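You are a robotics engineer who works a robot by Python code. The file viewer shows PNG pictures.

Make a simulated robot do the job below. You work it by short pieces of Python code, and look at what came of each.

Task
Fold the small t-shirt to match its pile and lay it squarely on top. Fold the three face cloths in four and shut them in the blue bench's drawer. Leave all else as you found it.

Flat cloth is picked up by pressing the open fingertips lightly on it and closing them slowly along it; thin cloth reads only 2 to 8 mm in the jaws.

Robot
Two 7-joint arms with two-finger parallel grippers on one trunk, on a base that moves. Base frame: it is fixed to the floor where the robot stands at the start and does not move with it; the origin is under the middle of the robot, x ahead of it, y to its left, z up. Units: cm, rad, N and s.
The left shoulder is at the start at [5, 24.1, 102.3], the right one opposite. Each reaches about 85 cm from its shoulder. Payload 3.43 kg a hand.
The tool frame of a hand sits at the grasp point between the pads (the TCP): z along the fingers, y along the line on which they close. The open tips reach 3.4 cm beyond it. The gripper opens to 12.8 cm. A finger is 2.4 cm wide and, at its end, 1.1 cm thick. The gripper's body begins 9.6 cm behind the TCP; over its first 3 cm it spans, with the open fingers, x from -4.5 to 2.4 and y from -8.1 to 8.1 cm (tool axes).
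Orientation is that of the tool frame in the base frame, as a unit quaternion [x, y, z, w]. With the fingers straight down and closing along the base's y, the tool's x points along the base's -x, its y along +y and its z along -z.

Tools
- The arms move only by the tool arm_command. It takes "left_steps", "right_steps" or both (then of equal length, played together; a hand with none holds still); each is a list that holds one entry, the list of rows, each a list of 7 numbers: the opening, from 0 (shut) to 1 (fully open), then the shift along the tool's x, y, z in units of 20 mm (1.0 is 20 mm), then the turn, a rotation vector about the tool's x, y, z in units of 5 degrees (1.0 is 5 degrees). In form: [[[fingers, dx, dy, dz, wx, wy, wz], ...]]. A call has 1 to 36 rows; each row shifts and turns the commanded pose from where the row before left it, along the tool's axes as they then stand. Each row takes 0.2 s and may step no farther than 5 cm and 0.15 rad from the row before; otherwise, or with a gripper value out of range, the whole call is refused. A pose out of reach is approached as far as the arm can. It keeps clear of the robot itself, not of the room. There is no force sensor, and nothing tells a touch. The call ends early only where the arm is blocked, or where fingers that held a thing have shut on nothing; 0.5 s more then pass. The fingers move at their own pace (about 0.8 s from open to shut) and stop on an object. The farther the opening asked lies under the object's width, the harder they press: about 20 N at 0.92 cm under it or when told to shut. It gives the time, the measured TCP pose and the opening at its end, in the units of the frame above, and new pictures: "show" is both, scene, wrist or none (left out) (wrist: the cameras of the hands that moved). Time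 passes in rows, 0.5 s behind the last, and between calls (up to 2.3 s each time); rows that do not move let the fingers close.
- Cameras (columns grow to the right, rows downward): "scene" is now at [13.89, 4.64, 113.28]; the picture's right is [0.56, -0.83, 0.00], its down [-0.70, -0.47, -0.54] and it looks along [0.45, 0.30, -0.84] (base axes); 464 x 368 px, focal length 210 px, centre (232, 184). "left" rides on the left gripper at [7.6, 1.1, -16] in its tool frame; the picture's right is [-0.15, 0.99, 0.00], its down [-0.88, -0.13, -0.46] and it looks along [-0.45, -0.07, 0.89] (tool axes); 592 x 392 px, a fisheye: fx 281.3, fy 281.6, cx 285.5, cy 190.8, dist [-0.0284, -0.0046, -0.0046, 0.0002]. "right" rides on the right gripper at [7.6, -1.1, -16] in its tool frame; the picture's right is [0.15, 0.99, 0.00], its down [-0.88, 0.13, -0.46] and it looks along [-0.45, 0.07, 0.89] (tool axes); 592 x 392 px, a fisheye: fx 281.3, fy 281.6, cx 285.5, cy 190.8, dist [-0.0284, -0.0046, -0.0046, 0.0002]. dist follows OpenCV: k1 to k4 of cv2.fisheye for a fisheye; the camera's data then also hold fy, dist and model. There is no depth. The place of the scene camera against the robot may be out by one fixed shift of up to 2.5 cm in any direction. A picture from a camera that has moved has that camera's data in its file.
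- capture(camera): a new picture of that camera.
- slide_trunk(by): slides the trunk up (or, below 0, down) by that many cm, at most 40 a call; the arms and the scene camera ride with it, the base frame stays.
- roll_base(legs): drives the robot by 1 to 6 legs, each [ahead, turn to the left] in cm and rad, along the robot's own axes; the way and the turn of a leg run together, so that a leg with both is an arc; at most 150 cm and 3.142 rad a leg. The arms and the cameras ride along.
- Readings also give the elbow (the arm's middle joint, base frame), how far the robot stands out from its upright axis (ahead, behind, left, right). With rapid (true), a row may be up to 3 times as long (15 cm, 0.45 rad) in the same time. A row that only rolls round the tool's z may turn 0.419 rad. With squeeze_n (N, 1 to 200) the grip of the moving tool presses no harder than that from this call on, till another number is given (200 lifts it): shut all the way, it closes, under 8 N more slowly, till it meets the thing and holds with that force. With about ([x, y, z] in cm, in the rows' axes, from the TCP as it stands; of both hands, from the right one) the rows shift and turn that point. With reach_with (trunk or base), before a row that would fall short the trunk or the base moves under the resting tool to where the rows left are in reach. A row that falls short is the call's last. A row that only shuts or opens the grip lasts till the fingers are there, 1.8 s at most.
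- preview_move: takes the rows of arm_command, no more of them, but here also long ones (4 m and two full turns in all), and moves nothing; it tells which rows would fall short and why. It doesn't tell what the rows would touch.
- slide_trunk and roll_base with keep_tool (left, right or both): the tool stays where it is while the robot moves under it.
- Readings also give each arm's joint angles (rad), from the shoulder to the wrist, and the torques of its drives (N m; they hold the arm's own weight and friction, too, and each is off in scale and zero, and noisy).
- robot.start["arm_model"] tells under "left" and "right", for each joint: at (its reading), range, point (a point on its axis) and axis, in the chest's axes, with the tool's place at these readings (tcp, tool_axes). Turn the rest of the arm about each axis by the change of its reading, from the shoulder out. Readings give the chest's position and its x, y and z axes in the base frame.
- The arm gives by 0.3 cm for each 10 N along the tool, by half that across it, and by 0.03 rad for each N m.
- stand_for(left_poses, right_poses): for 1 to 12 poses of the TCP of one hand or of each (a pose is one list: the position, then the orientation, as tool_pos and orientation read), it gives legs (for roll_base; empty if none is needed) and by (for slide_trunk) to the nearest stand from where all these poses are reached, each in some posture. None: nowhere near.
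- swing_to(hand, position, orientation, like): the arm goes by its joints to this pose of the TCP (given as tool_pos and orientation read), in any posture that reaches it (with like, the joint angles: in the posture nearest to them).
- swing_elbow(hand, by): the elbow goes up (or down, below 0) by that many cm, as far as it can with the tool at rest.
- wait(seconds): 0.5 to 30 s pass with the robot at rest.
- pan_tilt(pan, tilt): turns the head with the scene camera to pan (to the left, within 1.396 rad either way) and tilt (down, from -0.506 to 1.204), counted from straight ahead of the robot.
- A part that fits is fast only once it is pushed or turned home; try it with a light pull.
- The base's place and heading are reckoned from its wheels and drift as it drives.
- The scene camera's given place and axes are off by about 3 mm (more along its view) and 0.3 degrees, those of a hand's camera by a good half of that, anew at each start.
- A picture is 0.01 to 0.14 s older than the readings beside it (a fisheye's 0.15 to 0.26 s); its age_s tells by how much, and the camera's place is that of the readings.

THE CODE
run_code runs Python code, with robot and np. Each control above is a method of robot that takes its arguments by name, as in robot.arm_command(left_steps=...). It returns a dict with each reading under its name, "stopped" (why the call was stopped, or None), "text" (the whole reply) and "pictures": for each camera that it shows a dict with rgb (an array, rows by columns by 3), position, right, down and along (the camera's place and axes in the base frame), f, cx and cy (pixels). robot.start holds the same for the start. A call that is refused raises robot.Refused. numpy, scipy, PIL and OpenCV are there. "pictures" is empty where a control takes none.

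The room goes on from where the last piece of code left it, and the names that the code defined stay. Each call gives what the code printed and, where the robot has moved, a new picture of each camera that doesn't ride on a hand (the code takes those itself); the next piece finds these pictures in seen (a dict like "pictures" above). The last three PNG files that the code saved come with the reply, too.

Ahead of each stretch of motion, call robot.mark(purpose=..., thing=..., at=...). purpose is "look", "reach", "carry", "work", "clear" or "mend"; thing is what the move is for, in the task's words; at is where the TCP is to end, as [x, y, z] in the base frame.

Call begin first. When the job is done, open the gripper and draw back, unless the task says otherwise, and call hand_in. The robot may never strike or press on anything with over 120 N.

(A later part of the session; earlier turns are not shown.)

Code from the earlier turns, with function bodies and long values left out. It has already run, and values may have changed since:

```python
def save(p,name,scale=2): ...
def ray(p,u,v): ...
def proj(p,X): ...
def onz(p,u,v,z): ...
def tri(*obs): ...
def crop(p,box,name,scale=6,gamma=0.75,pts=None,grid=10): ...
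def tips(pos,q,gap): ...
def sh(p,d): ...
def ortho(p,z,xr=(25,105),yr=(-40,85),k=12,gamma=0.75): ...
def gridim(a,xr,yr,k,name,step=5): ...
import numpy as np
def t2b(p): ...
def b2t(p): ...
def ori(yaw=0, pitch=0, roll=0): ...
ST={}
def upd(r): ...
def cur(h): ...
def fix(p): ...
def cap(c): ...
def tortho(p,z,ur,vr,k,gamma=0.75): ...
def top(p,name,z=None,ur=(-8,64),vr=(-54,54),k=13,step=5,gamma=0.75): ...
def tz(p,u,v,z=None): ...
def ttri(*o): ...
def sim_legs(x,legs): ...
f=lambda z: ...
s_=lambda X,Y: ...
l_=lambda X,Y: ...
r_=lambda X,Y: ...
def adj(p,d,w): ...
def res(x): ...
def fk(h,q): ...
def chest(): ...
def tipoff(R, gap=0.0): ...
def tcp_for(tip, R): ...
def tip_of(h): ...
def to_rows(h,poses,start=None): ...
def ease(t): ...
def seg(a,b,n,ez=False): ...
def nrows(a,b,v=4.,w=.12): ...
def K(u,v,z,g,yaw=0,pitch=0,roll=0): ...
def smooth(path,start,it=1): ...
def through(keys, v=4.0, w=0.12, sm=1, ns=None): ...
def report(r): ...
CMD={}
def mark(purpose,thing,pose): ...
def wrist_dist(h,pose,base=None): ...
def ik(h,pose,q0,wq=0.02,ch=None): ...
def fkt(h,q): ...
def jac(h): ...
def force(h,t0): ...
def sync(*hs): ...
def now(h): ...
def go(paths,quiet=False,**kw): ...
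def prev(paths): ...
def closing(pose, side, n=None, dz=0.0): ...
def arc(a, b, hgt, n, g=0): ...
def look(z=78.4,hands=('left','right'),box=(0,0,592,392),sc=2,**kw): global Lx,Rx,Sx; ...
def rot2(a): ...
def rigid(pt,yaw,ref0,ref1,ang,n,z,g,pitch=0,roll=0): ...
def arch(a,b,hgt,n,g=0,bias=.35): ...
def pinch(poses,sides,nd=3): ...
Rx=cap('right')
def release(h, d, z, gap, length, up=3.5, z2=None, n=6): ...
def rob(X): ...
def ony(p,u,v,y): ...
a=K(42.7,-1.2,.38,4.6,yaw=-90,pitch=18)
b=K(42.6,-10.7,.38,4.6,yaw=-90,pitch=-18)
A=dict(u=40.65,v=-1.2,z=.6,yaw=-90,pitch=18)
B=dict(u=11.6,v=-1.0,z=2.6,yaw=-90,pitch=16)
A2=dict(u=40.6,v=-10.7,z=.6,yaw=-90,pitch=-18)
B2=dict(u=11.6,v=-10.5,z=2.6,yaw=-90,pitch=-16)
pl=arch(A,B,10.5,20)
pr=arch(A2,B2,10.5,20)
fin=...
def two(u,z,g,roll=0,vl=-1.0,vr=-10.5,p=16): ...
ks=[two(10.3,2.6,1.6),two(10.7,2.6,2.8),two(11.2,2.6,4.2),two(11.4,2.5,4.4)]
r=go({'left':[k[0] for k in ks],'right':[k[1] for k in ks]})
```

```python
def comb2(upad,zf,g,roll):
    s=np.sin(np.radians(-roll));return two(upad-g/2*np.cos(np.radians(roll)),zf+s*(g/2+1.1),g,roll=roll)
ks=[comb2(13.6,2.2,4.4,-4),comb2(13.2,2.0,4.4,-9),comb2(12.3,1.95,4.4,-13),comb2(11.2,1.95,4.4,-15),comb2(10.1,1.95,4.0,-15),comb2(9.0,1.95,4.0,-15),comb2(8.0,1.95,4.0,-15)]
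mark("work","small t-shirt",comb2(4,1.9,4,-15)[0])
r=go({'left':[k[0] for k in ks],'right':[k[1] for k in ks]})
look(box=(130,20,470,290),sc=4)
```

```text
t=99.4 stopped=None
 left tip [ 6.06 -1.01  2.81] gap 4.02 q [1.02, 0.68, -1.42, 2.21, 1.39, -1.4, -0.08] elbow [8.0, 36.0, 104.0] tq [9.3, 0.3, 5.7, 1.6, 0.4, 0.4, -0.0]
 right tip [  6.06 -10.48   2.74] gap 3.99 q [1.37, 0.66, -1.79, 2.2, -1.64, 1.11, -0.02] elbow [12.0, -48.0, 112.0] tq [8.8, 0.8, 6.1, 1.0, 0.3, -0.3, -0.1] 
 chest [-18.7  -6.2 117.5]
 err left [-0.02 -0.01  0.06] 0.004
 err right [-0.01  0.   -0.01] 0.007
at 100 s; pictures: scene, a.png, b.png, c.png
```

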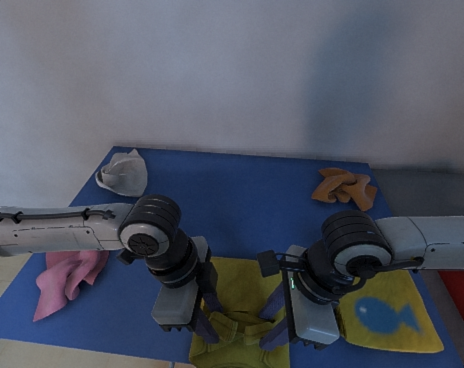

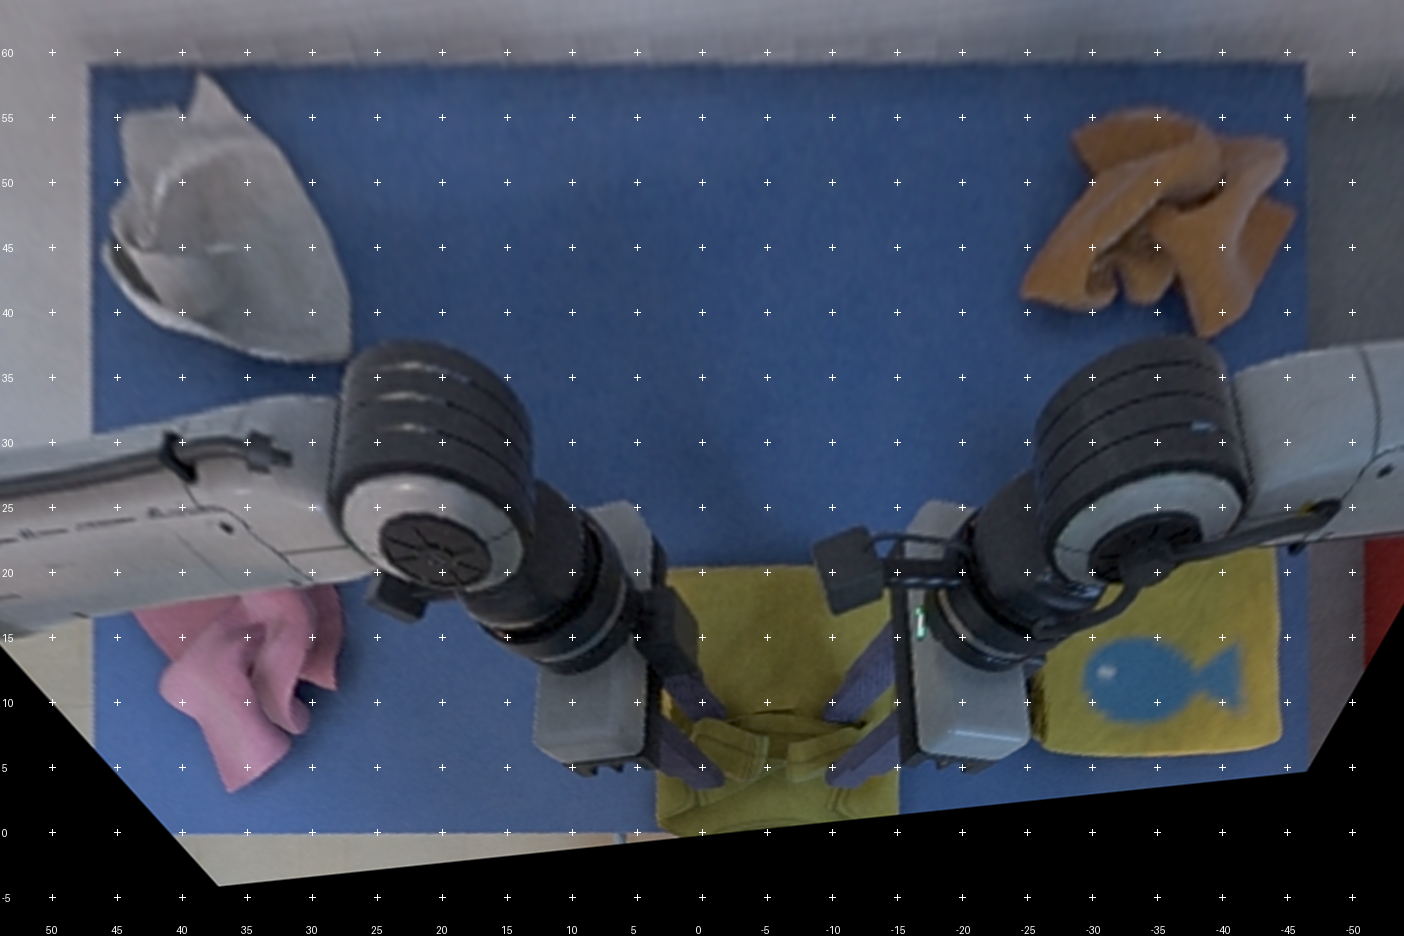

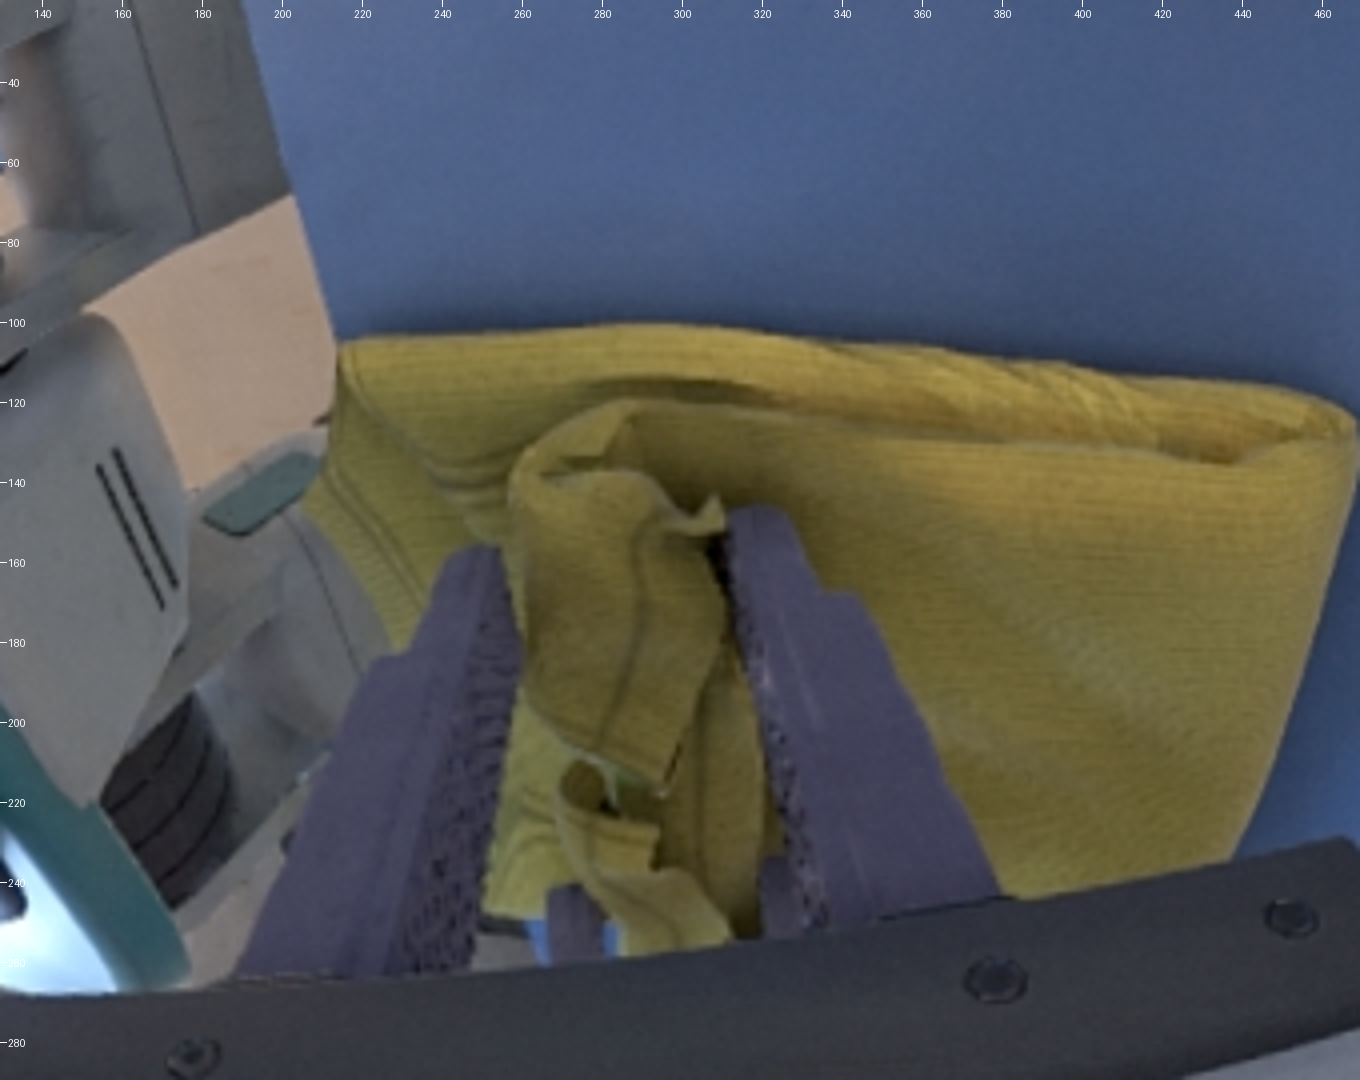

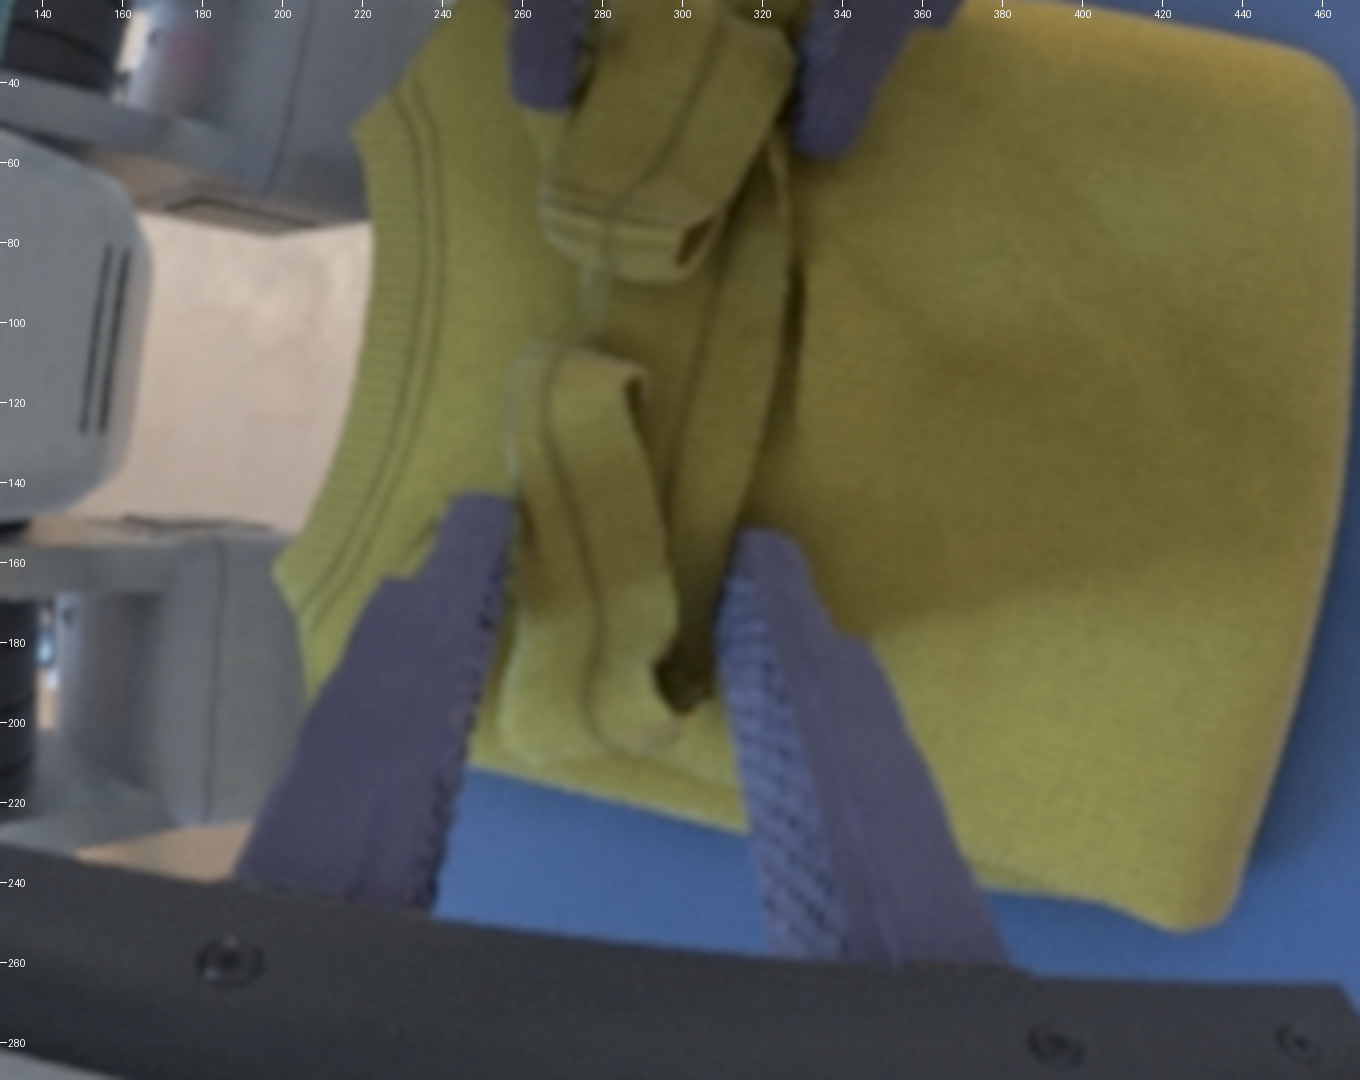

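```python
sync()
hl=K(10.3,-5.8,2.0,6.5,yaw=0);hr=K(16.3,-6.2,1.0,5.0,yaw=-180,pitch=33)
kl=[K(6.8,-0.8,6.0,4.2,yaw=-84,pitch=14,roll=-12),K(9,-1.0,7,5.5,yaw=-40,pitch=4),K(10.3,-5.2,5.2,6.5,yaw=-4),hl]
kr=[K(7,-10.8,6.0,4.2,yaw=-96,pitch=-14,roll=-14),K(17,-11,7,5,yaw=-140,pitch=12,roll=-14),K(16.8,-6.6,4.6,5,yaw=-177,pitch=32),hr]
pa=through({'left':kl,'right':kr},ns=[2,0,0,4],w=.14,sm=1)
hr2=K(26.3,-6.2,1.0,5.0,yaw=-180,pitch=28)
pb={'left':seg(hl,K(10.0,-5.8,1.75,6.5,yaw=0),10),'right':seg(hr,hr2,10,True)}
print(wrist_dist('right',hr2),len(pa['left']))
r=prev({h:pa[h]+pb[h] for h in pa})
```

```text
(59.5, array([ 58.,  -0., -14.])) 18
every row is in reach
at 100 s; pictures: scene
```

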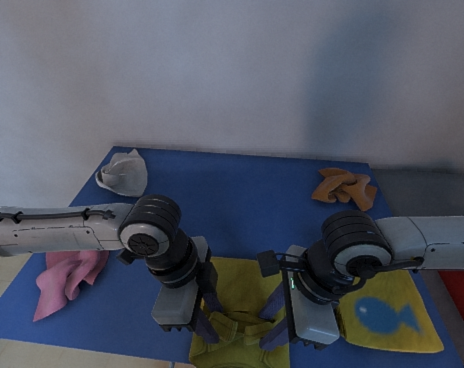

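```python
from scipy.spatial.distance import cdist
def hand_spheres(h,pose):
    p,R,g=pose;S_=[]
    for y in np.linspace(-6.6,6.6,7):
        for x in(-3,-1,.9):
            for z in(-11,-13.5):S_.append((x,y,z,1.7))
    for z in np.linspace(-17,-24,4):S_.append((0,0,z,5.2))
    S_.append((7.8,1.1 if h=='left' else -1.1,-17.3,3.0));S_.append((5,0,-19,2.5))
    for s in(-1,1):
        for z in np.linspace(2.4,-9,7):S_.append((0,s*(g/2+.8),z,1.3))
    S_=np.array(S_);return p+R.apply(S_[:,:3]),S_[:,3]
def clearance(pa,arms=True):
    n=len(next(iter(pa.values())));q={h:np.array(ST[h+'_joint angles']) for h in('left','right')};o=[];c,A=chest()
    for i in range(n):
        X={}
        for h in q:
            pose=pa[h][i] if h in pa else CMD[h];P_,r_=hand_spheres(h,pose)
            if arms:
                q[h],e=ik(h,pose,q[h],wq=.3);pts=c+fk(h,q[h])[2]@A.T
                F=np.array([pts[3]+(pts[5]-pts[3])*t for t in np.linspace(0,1,8)]);P_=np.vstack([P_,F]);r_=np.r_[r_,np.full(8,5.)]
            X[h]=(P_,r_)
        o.append((cdist(X['left'][0],X['right'][0])-X['left'][1][:,None]-X['right'][1][None]).min())
    return np.round(o,1)
cl=clearance({h:pa[h]+pb[h] for h in pa});print(cl)
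if cl.min()>1:
    mark("mend","small t-shirt",hr);r=go(pa);look()
```

```text
[5.4 5.2 4.6 4.9 4.1 3.7 4.  4.  3.3 2.5 2.2 2.5 3.3 4.4 4.2 4.2 4.1 4.
 4.6 5.5 6.6 7.8 9.1 9.4 9.3 9.  8.6 8.2]
t=103.6 stopped=None
 left tip [10.29 -5.76  1.99] gap 6.34 q [1.13, 0.26, -1.55, 2.03, 1.16, -1.67, 1.74] elbow [14.0, 24.0, 105.0] tq [10.3, -2.0, 6.1, 2.0, 0.1, 0.2, 0.0]
 right tip [16.31 -6.22  1.09] gap 4.89 q [1.39, 0.08, -1.82, 1.17, -1.13, 1.55, 1.03] elbow [17.0, -31.0, 111.0] tq [12.6, -0.2, 4.8, 0.2, 0.1, -0.2, -0.0] 
 chest [-18.7  -6.2 117.5]
 err left [0.01 0.03 0.  ] 0.009
 err right [0.01 0.01 0.09] 0.011
at 107 s; pictures: scene, a.png, b.png, c.png
```

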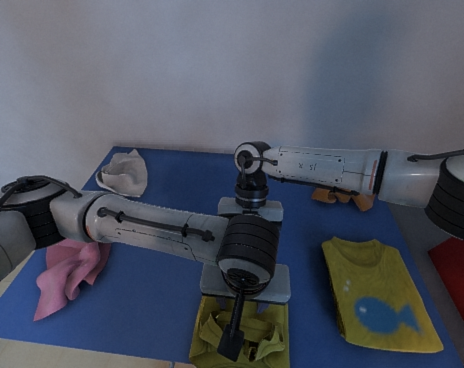

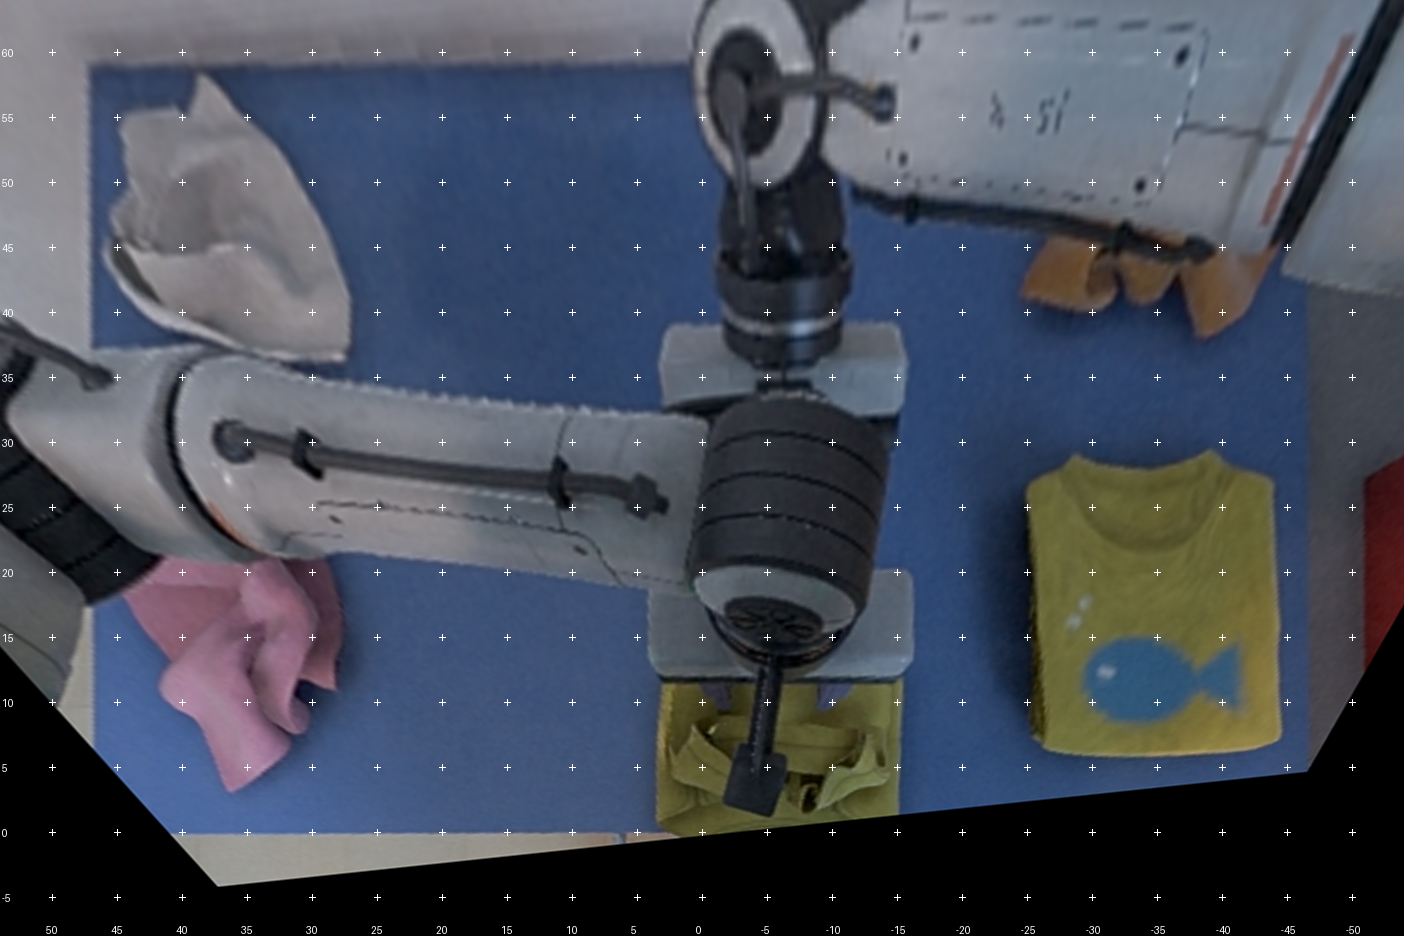

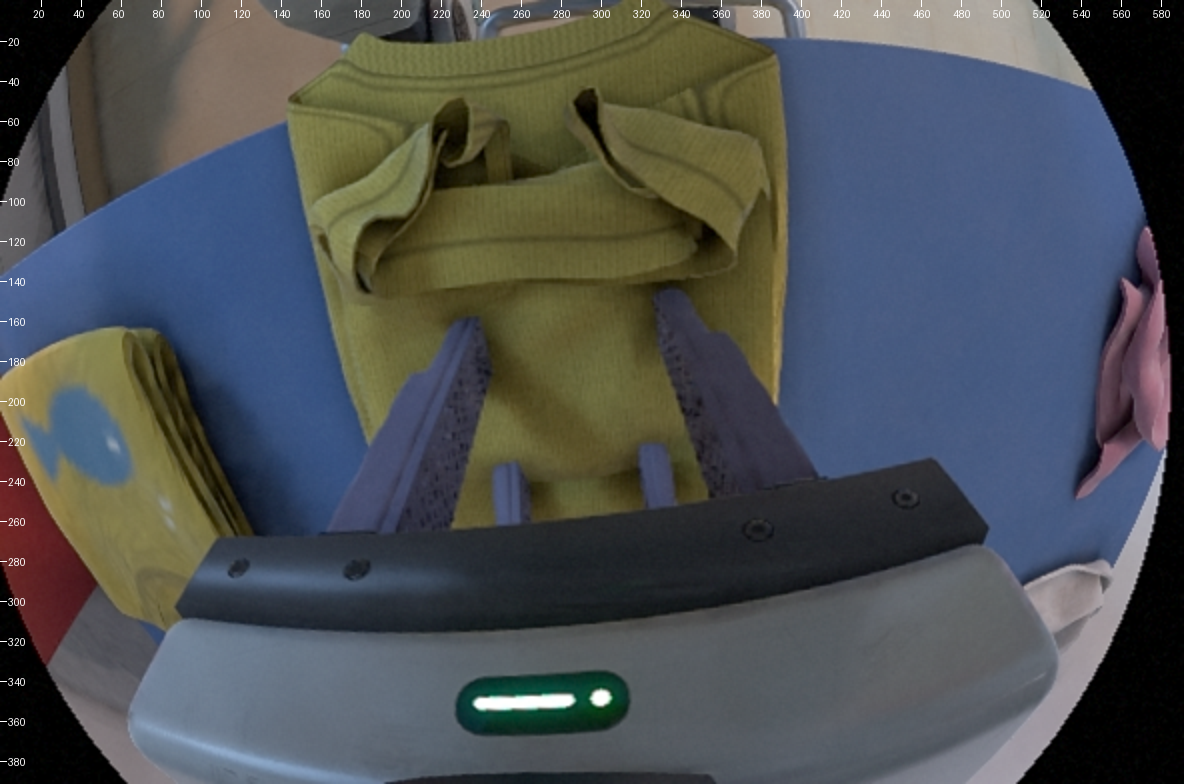

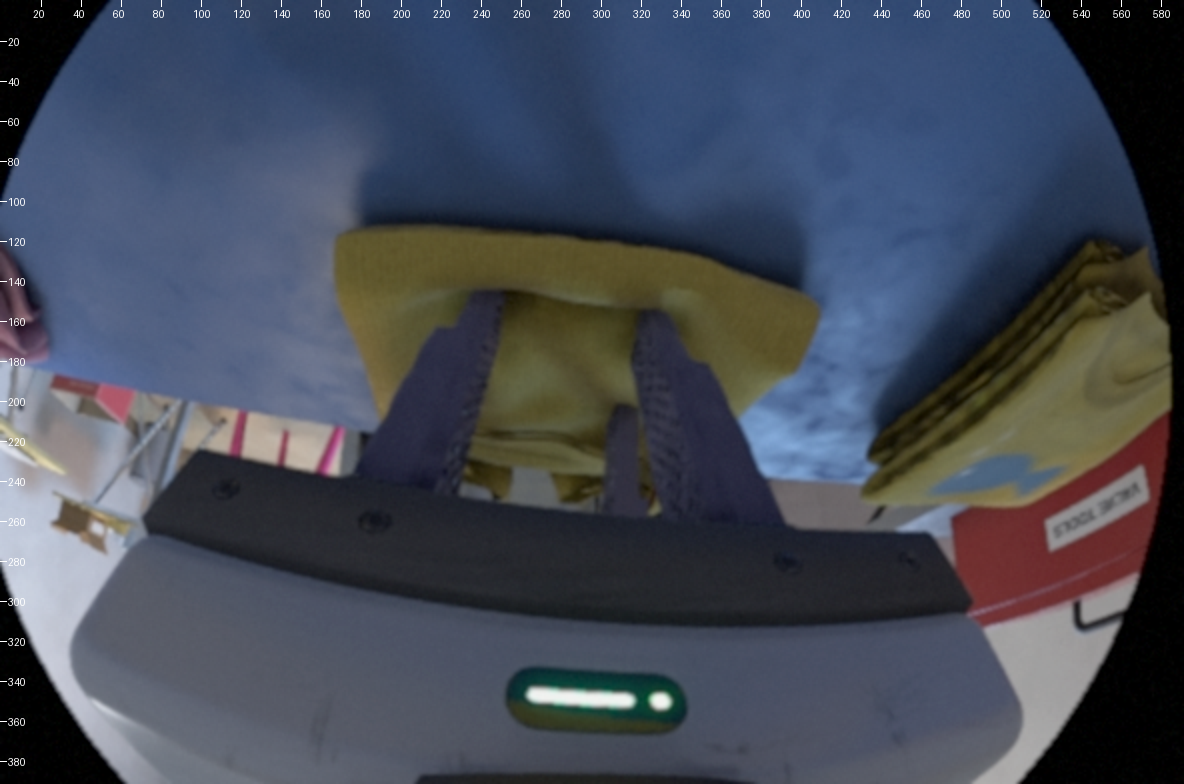

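```python
h1=K(16.3,-6.2,.85,5.0,yaw=-180,pitch=33);hr2=K(26.3,-6.2,.85,5.0,yaw=-180,pitch=28)
l1=K(10.3,-5.8,1.8,6.5,yaw=0)
pb={'left':[l1]+seg(l1,K(9.8,-5.8,1.7,6.5,yaw=0),12),'right':[h1]+seg(h1,hr2,12,True)}
mark("mend","small t-shirt",hr2);r=go(pb);look()
```

```text
t=110.1 stopped=None
 left tip [ 9.76 -5.77  1.67] gap 6.34 q [1.12, 0.26, -1.56, 2.04, 1.14, -1.67, 1.75] elbow [14.0, 24.0, 104.0] tq [10.1, -2.6, 5.9, 1.8, 0.0, 0.1, 0.1]
 right tip [26.17 -6.14  1.  ] gap 4.89 q [1.37, -0.15, -1.82, 0.55, -1.18, 1.68, 0.7] elbow [16.0, -24.0, 111.0] tq [13.3, -0.5, 2.9, -1.2, -0.2, -0.5, -0.1] 
 chest [-18.7  -6.2 117.5]
 err left [-0.02  0.03 -0.02] 0.008
 err right [-0.11  0.07  0.14] 0.013
at 113 s; pictures: scene, a.png, b.png, c.png
```

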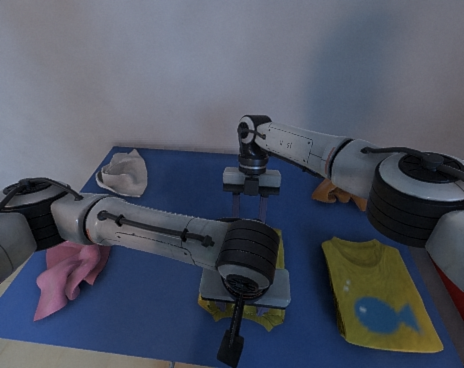

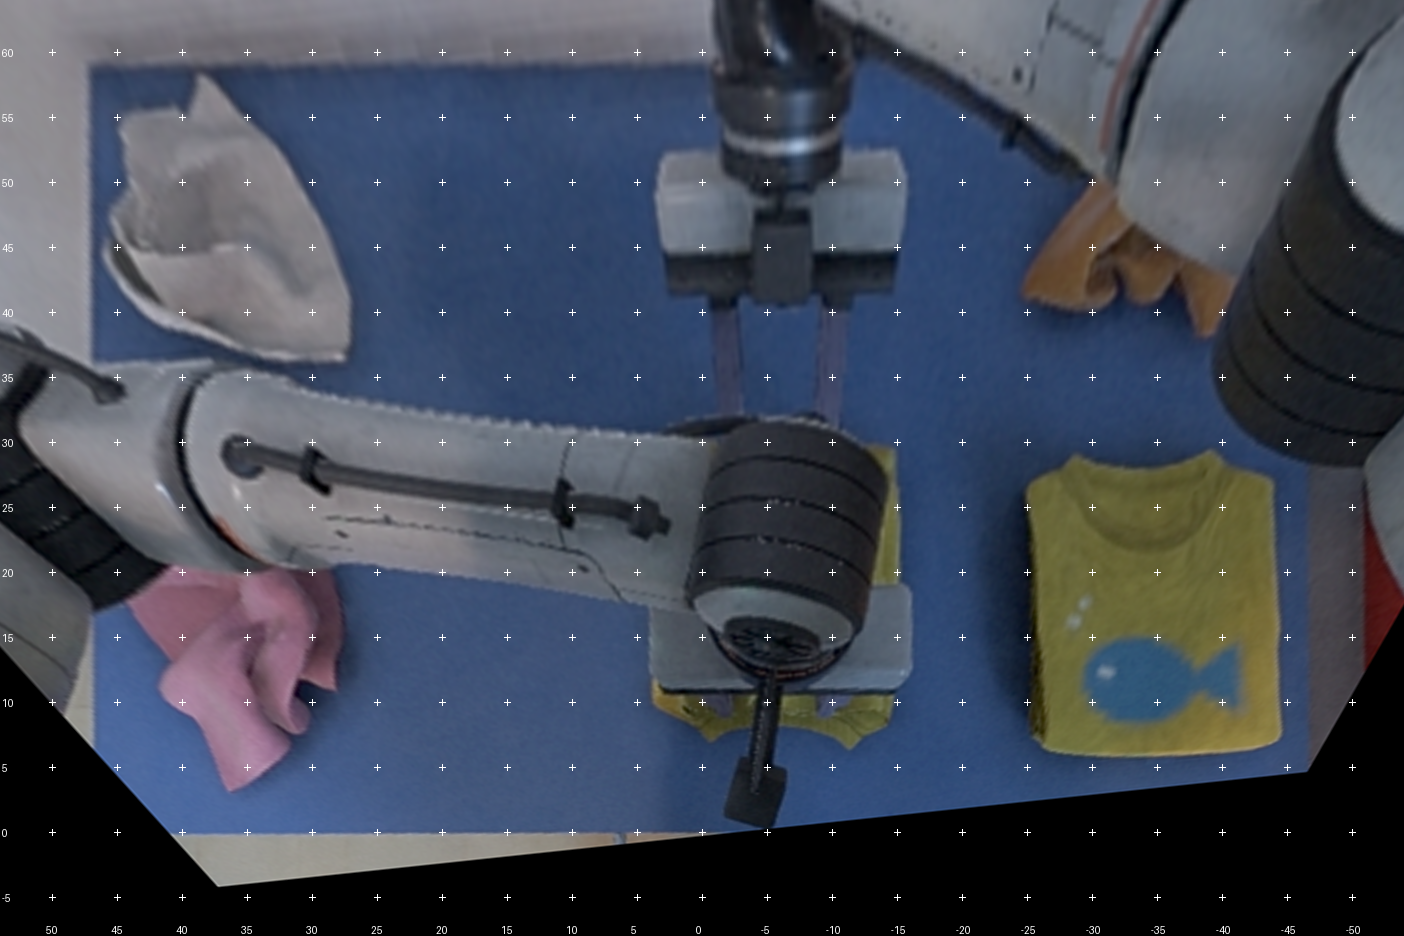

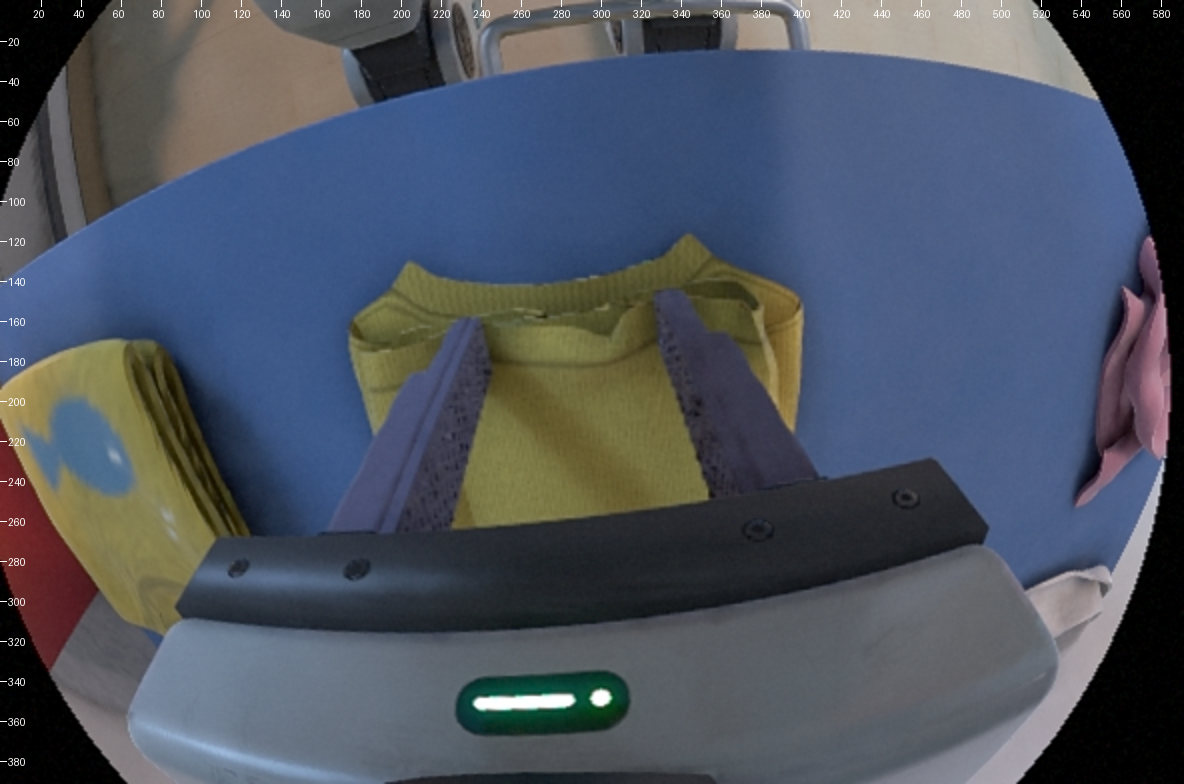

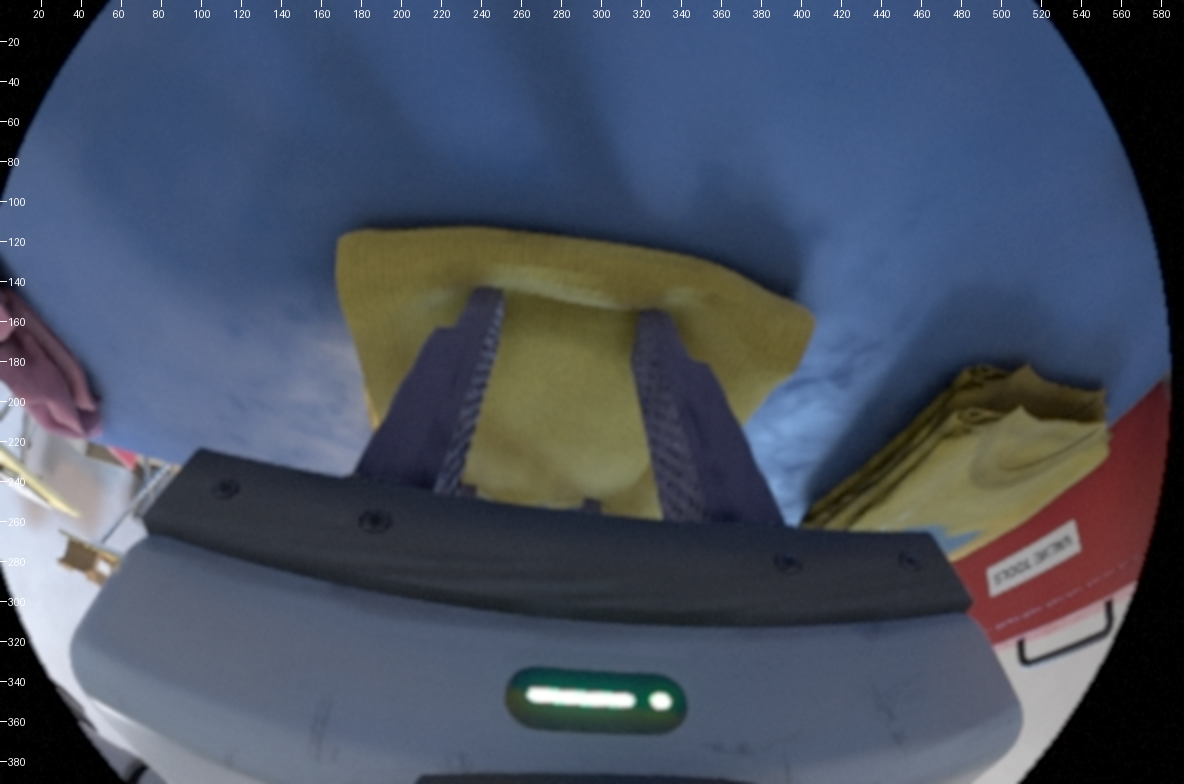

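```python
kl=[K(9.3,-5.6,4.5,6.4,yaw=-3),K(24,12,12,4,yaw=-80,pitch=15)]
kr=[K(26.6,-6.2,3.8,5,yaw=-178,pitch=27),K(39.5,-6.2,6,6,yaw=-90,roll=-3)]
pa=through({'left':kl,'right':kr},ns=[2,0],w=.14,sm=1)
print(clearance(pa))
r=prev(pa)
if 'every row' in r['text']:
    mark("reach","small t-shirt",K(27.3,-6,1,6,yaw=-90));r=go(pa)
    r=upd(robot.roll_base(legs=[[-12.2,0]]));sync();report(r);print(ST['robot x, y, heading']);look()
```

```text
[ 8.8  9.   9.4  9.8  9.8  9.2  9.1  9.6  9.7 10.2 11.2 11.1 10.6 10.7]
every row is in reach
t=119.8 stopped=None
 left tip [24.02 12.01 11.92] gap 4.15 q [1.33, 0.98, -1.32, 1.98, 1.58, -1.43, -0.42] elbow [5.0, 43.0, 113.0] tq [11.3, -0.1, 6.8, 0.5, 0.1, 0.3, 0.1]
 right tip [39.52 -6.14  5.96] gap 5.89 q [1.51, -0.17, -1.8, 0.52, -1.39, 1.45, -0.9] elbow [17.0, -23.0, 115.0] tq [15.8, 0.2, 4.0, -1.1, 0.1, -0.1, 0.1] 
 chest [-18.7  -6.2 117.5]
 err left [ 0.03  0.03 -0.08] 0.005
 err right [ 0.01  0.08 -0.04] 0.009
t=121.5 stopped=None
 left tip [11.97 11.98 11.85] gap 4.15 q [1.33, 0.98, -1.32, 1.98, 1.57, -1.43, -0.42] elbow [-7.0, 43.0, 113.0] tq [11.3, -0.1, 7.0, 0.3, 0.2, 0.3, 0.0]
 right tip [27.53 -6.1   5.92] gap 5.89 q [1.51, -0.17, -1.8, 0.51, -1.39, 1.46, -0.9] elbow [4.0, -23.0, 115.0] tq [15.9, -0.6, 4.0, -1.4, 0.0, -0.0, -0.1] 
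 chest [-30.7  -6.2 117.5]
[10.28, 15.12, 0.122]
at 122 s; pictures: scene, a.png, b.png, c.png
```

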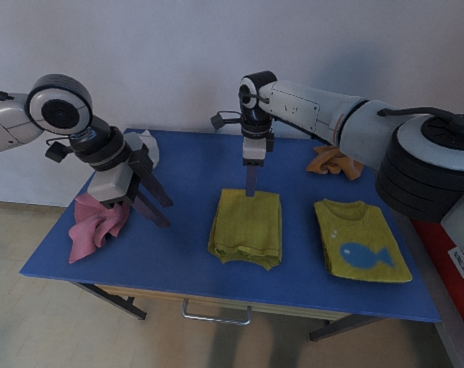

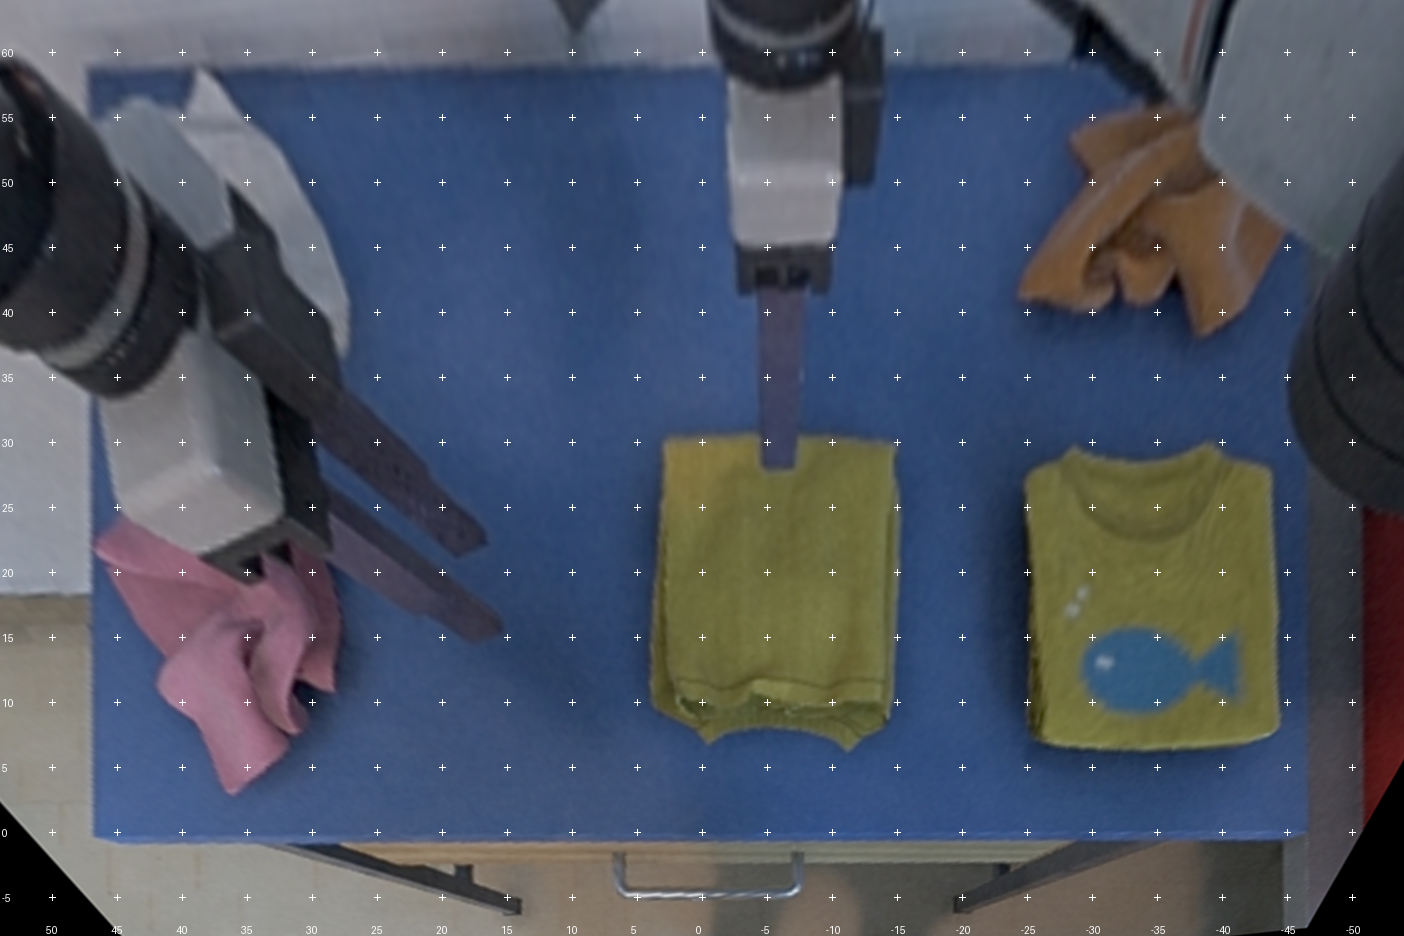

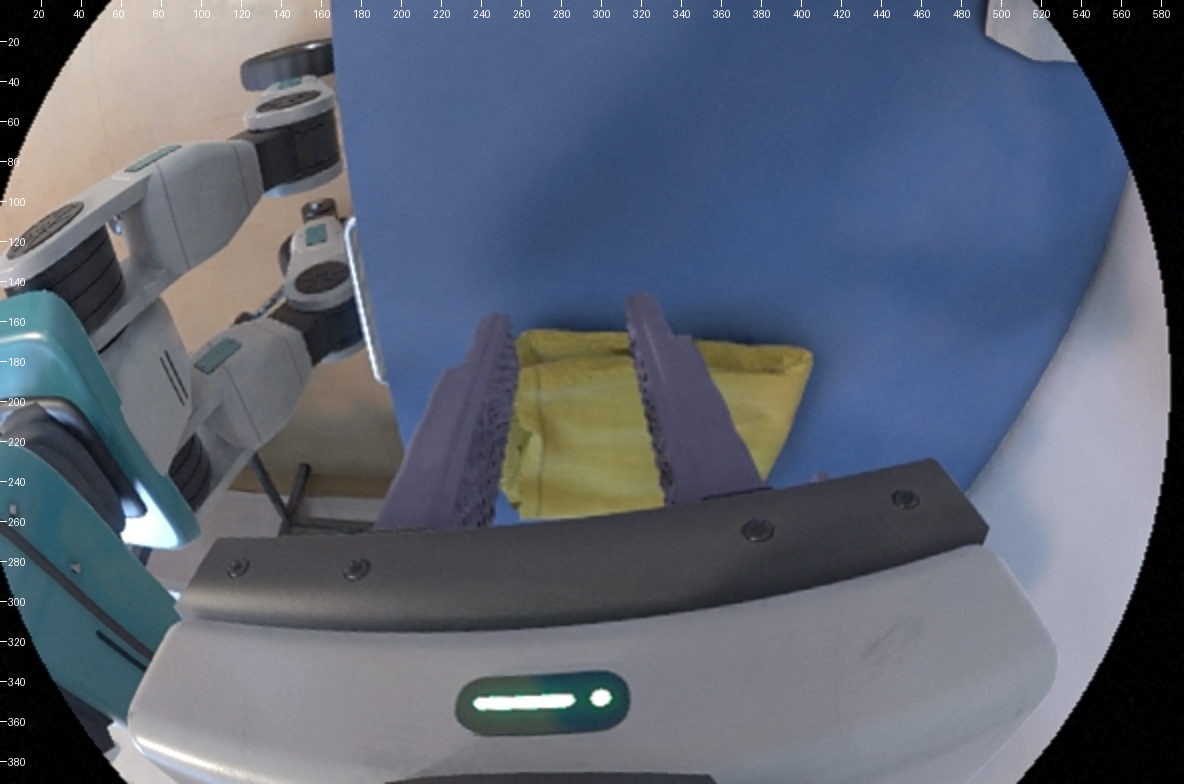

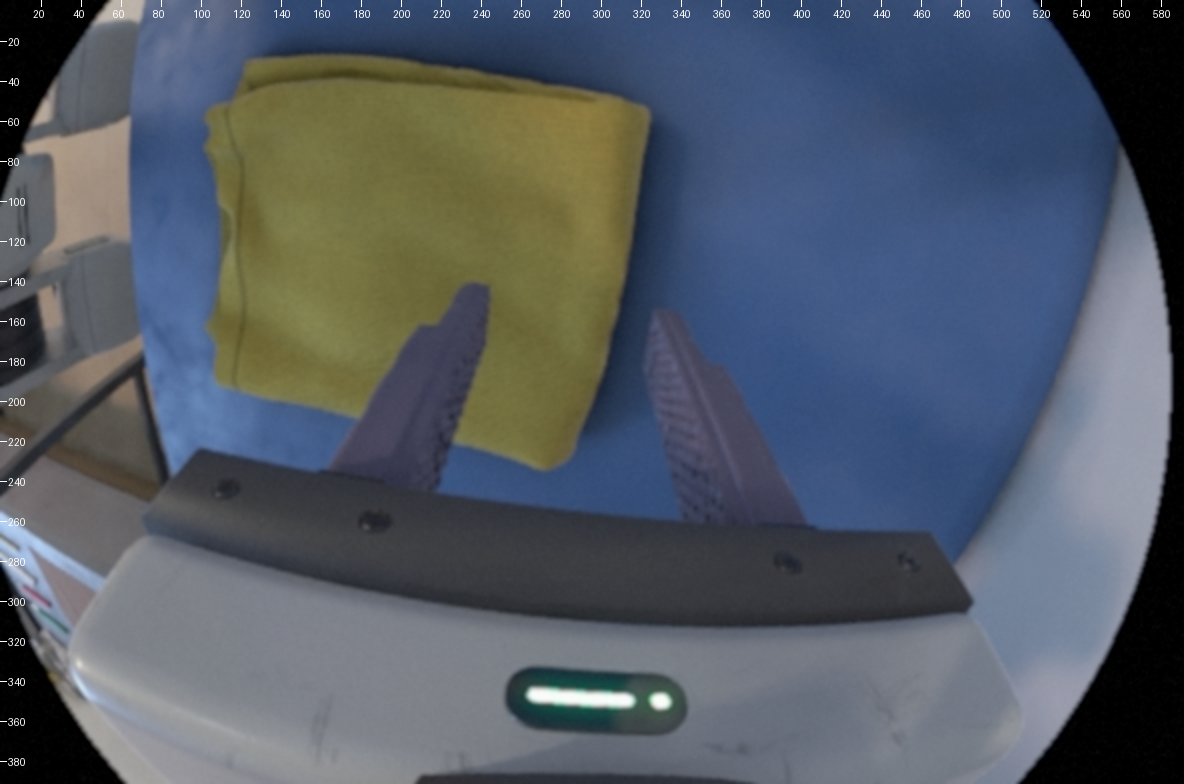

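```python
print('nose',[tz(Rx,u,v,79.3).tolist() for u,v in[(324,60),(313,120),(300,180),(286,222)]])
def scoop(h,upad,v,znear,gaps,dz=.65,yaw=-90,pitch=0):
    o=[]
    for g in gaps:
        ge=max(g,1.2);th=np.arcsin(min(dz/(ge+1.1),.26))
        zc=znear-(ge/2)*np.sin(th)
        o.append(K(upad+ge/2*np.cos(th),v,zc,g,yaw=yaw,pitch=pitch,roll=-np.degrees(th)))
    return o
sc=scoop('right',24.2,-5.9,.88,[6,6,5.4,4.8,4.2,3.6,3.0,2.4,1.8,0,0,0])
pa={'right':seg(CMD['right'],sc[0],5,True)+sc[1:]}
mark("reach","small t-shirt",sc[-1]);r=go(pa);look()
```

```text
nose [[29.33, 1.85, 79.3], [29.33, -3.46, 79.3], [29.19, -9.26, 79.3], [28.61, -14.11, 79.3]]
t=122.9 stopped=None
 left tip [11.93 11.91 11.87] gap 4.15 q [1.34, 0.98, -1.32, 1.99, 1.58, -1.44, -0.42] elbow [-7.0, 43.0, 113.0] tq [11.2, 0.5, 7.1, 0.1, 0.2, 0.3, 0.1]
 right tip [27.25 -5.97  2.17] gap 5.89 q [1.43, -0.31, -1.92, 0.22, -1.27, 1.44, -1.05] elbow [3.0, -19.0, 112.0] tq [16.1, -1.6, 1.8, -2.1, 0.1, -0.0, -0.1] 
 chest [-30.7  -6.3 117. ]
 err right [1.86 0.15 1.55] 0.181
at 123 s; pictures: scene, a.png, b.png, c.png
```

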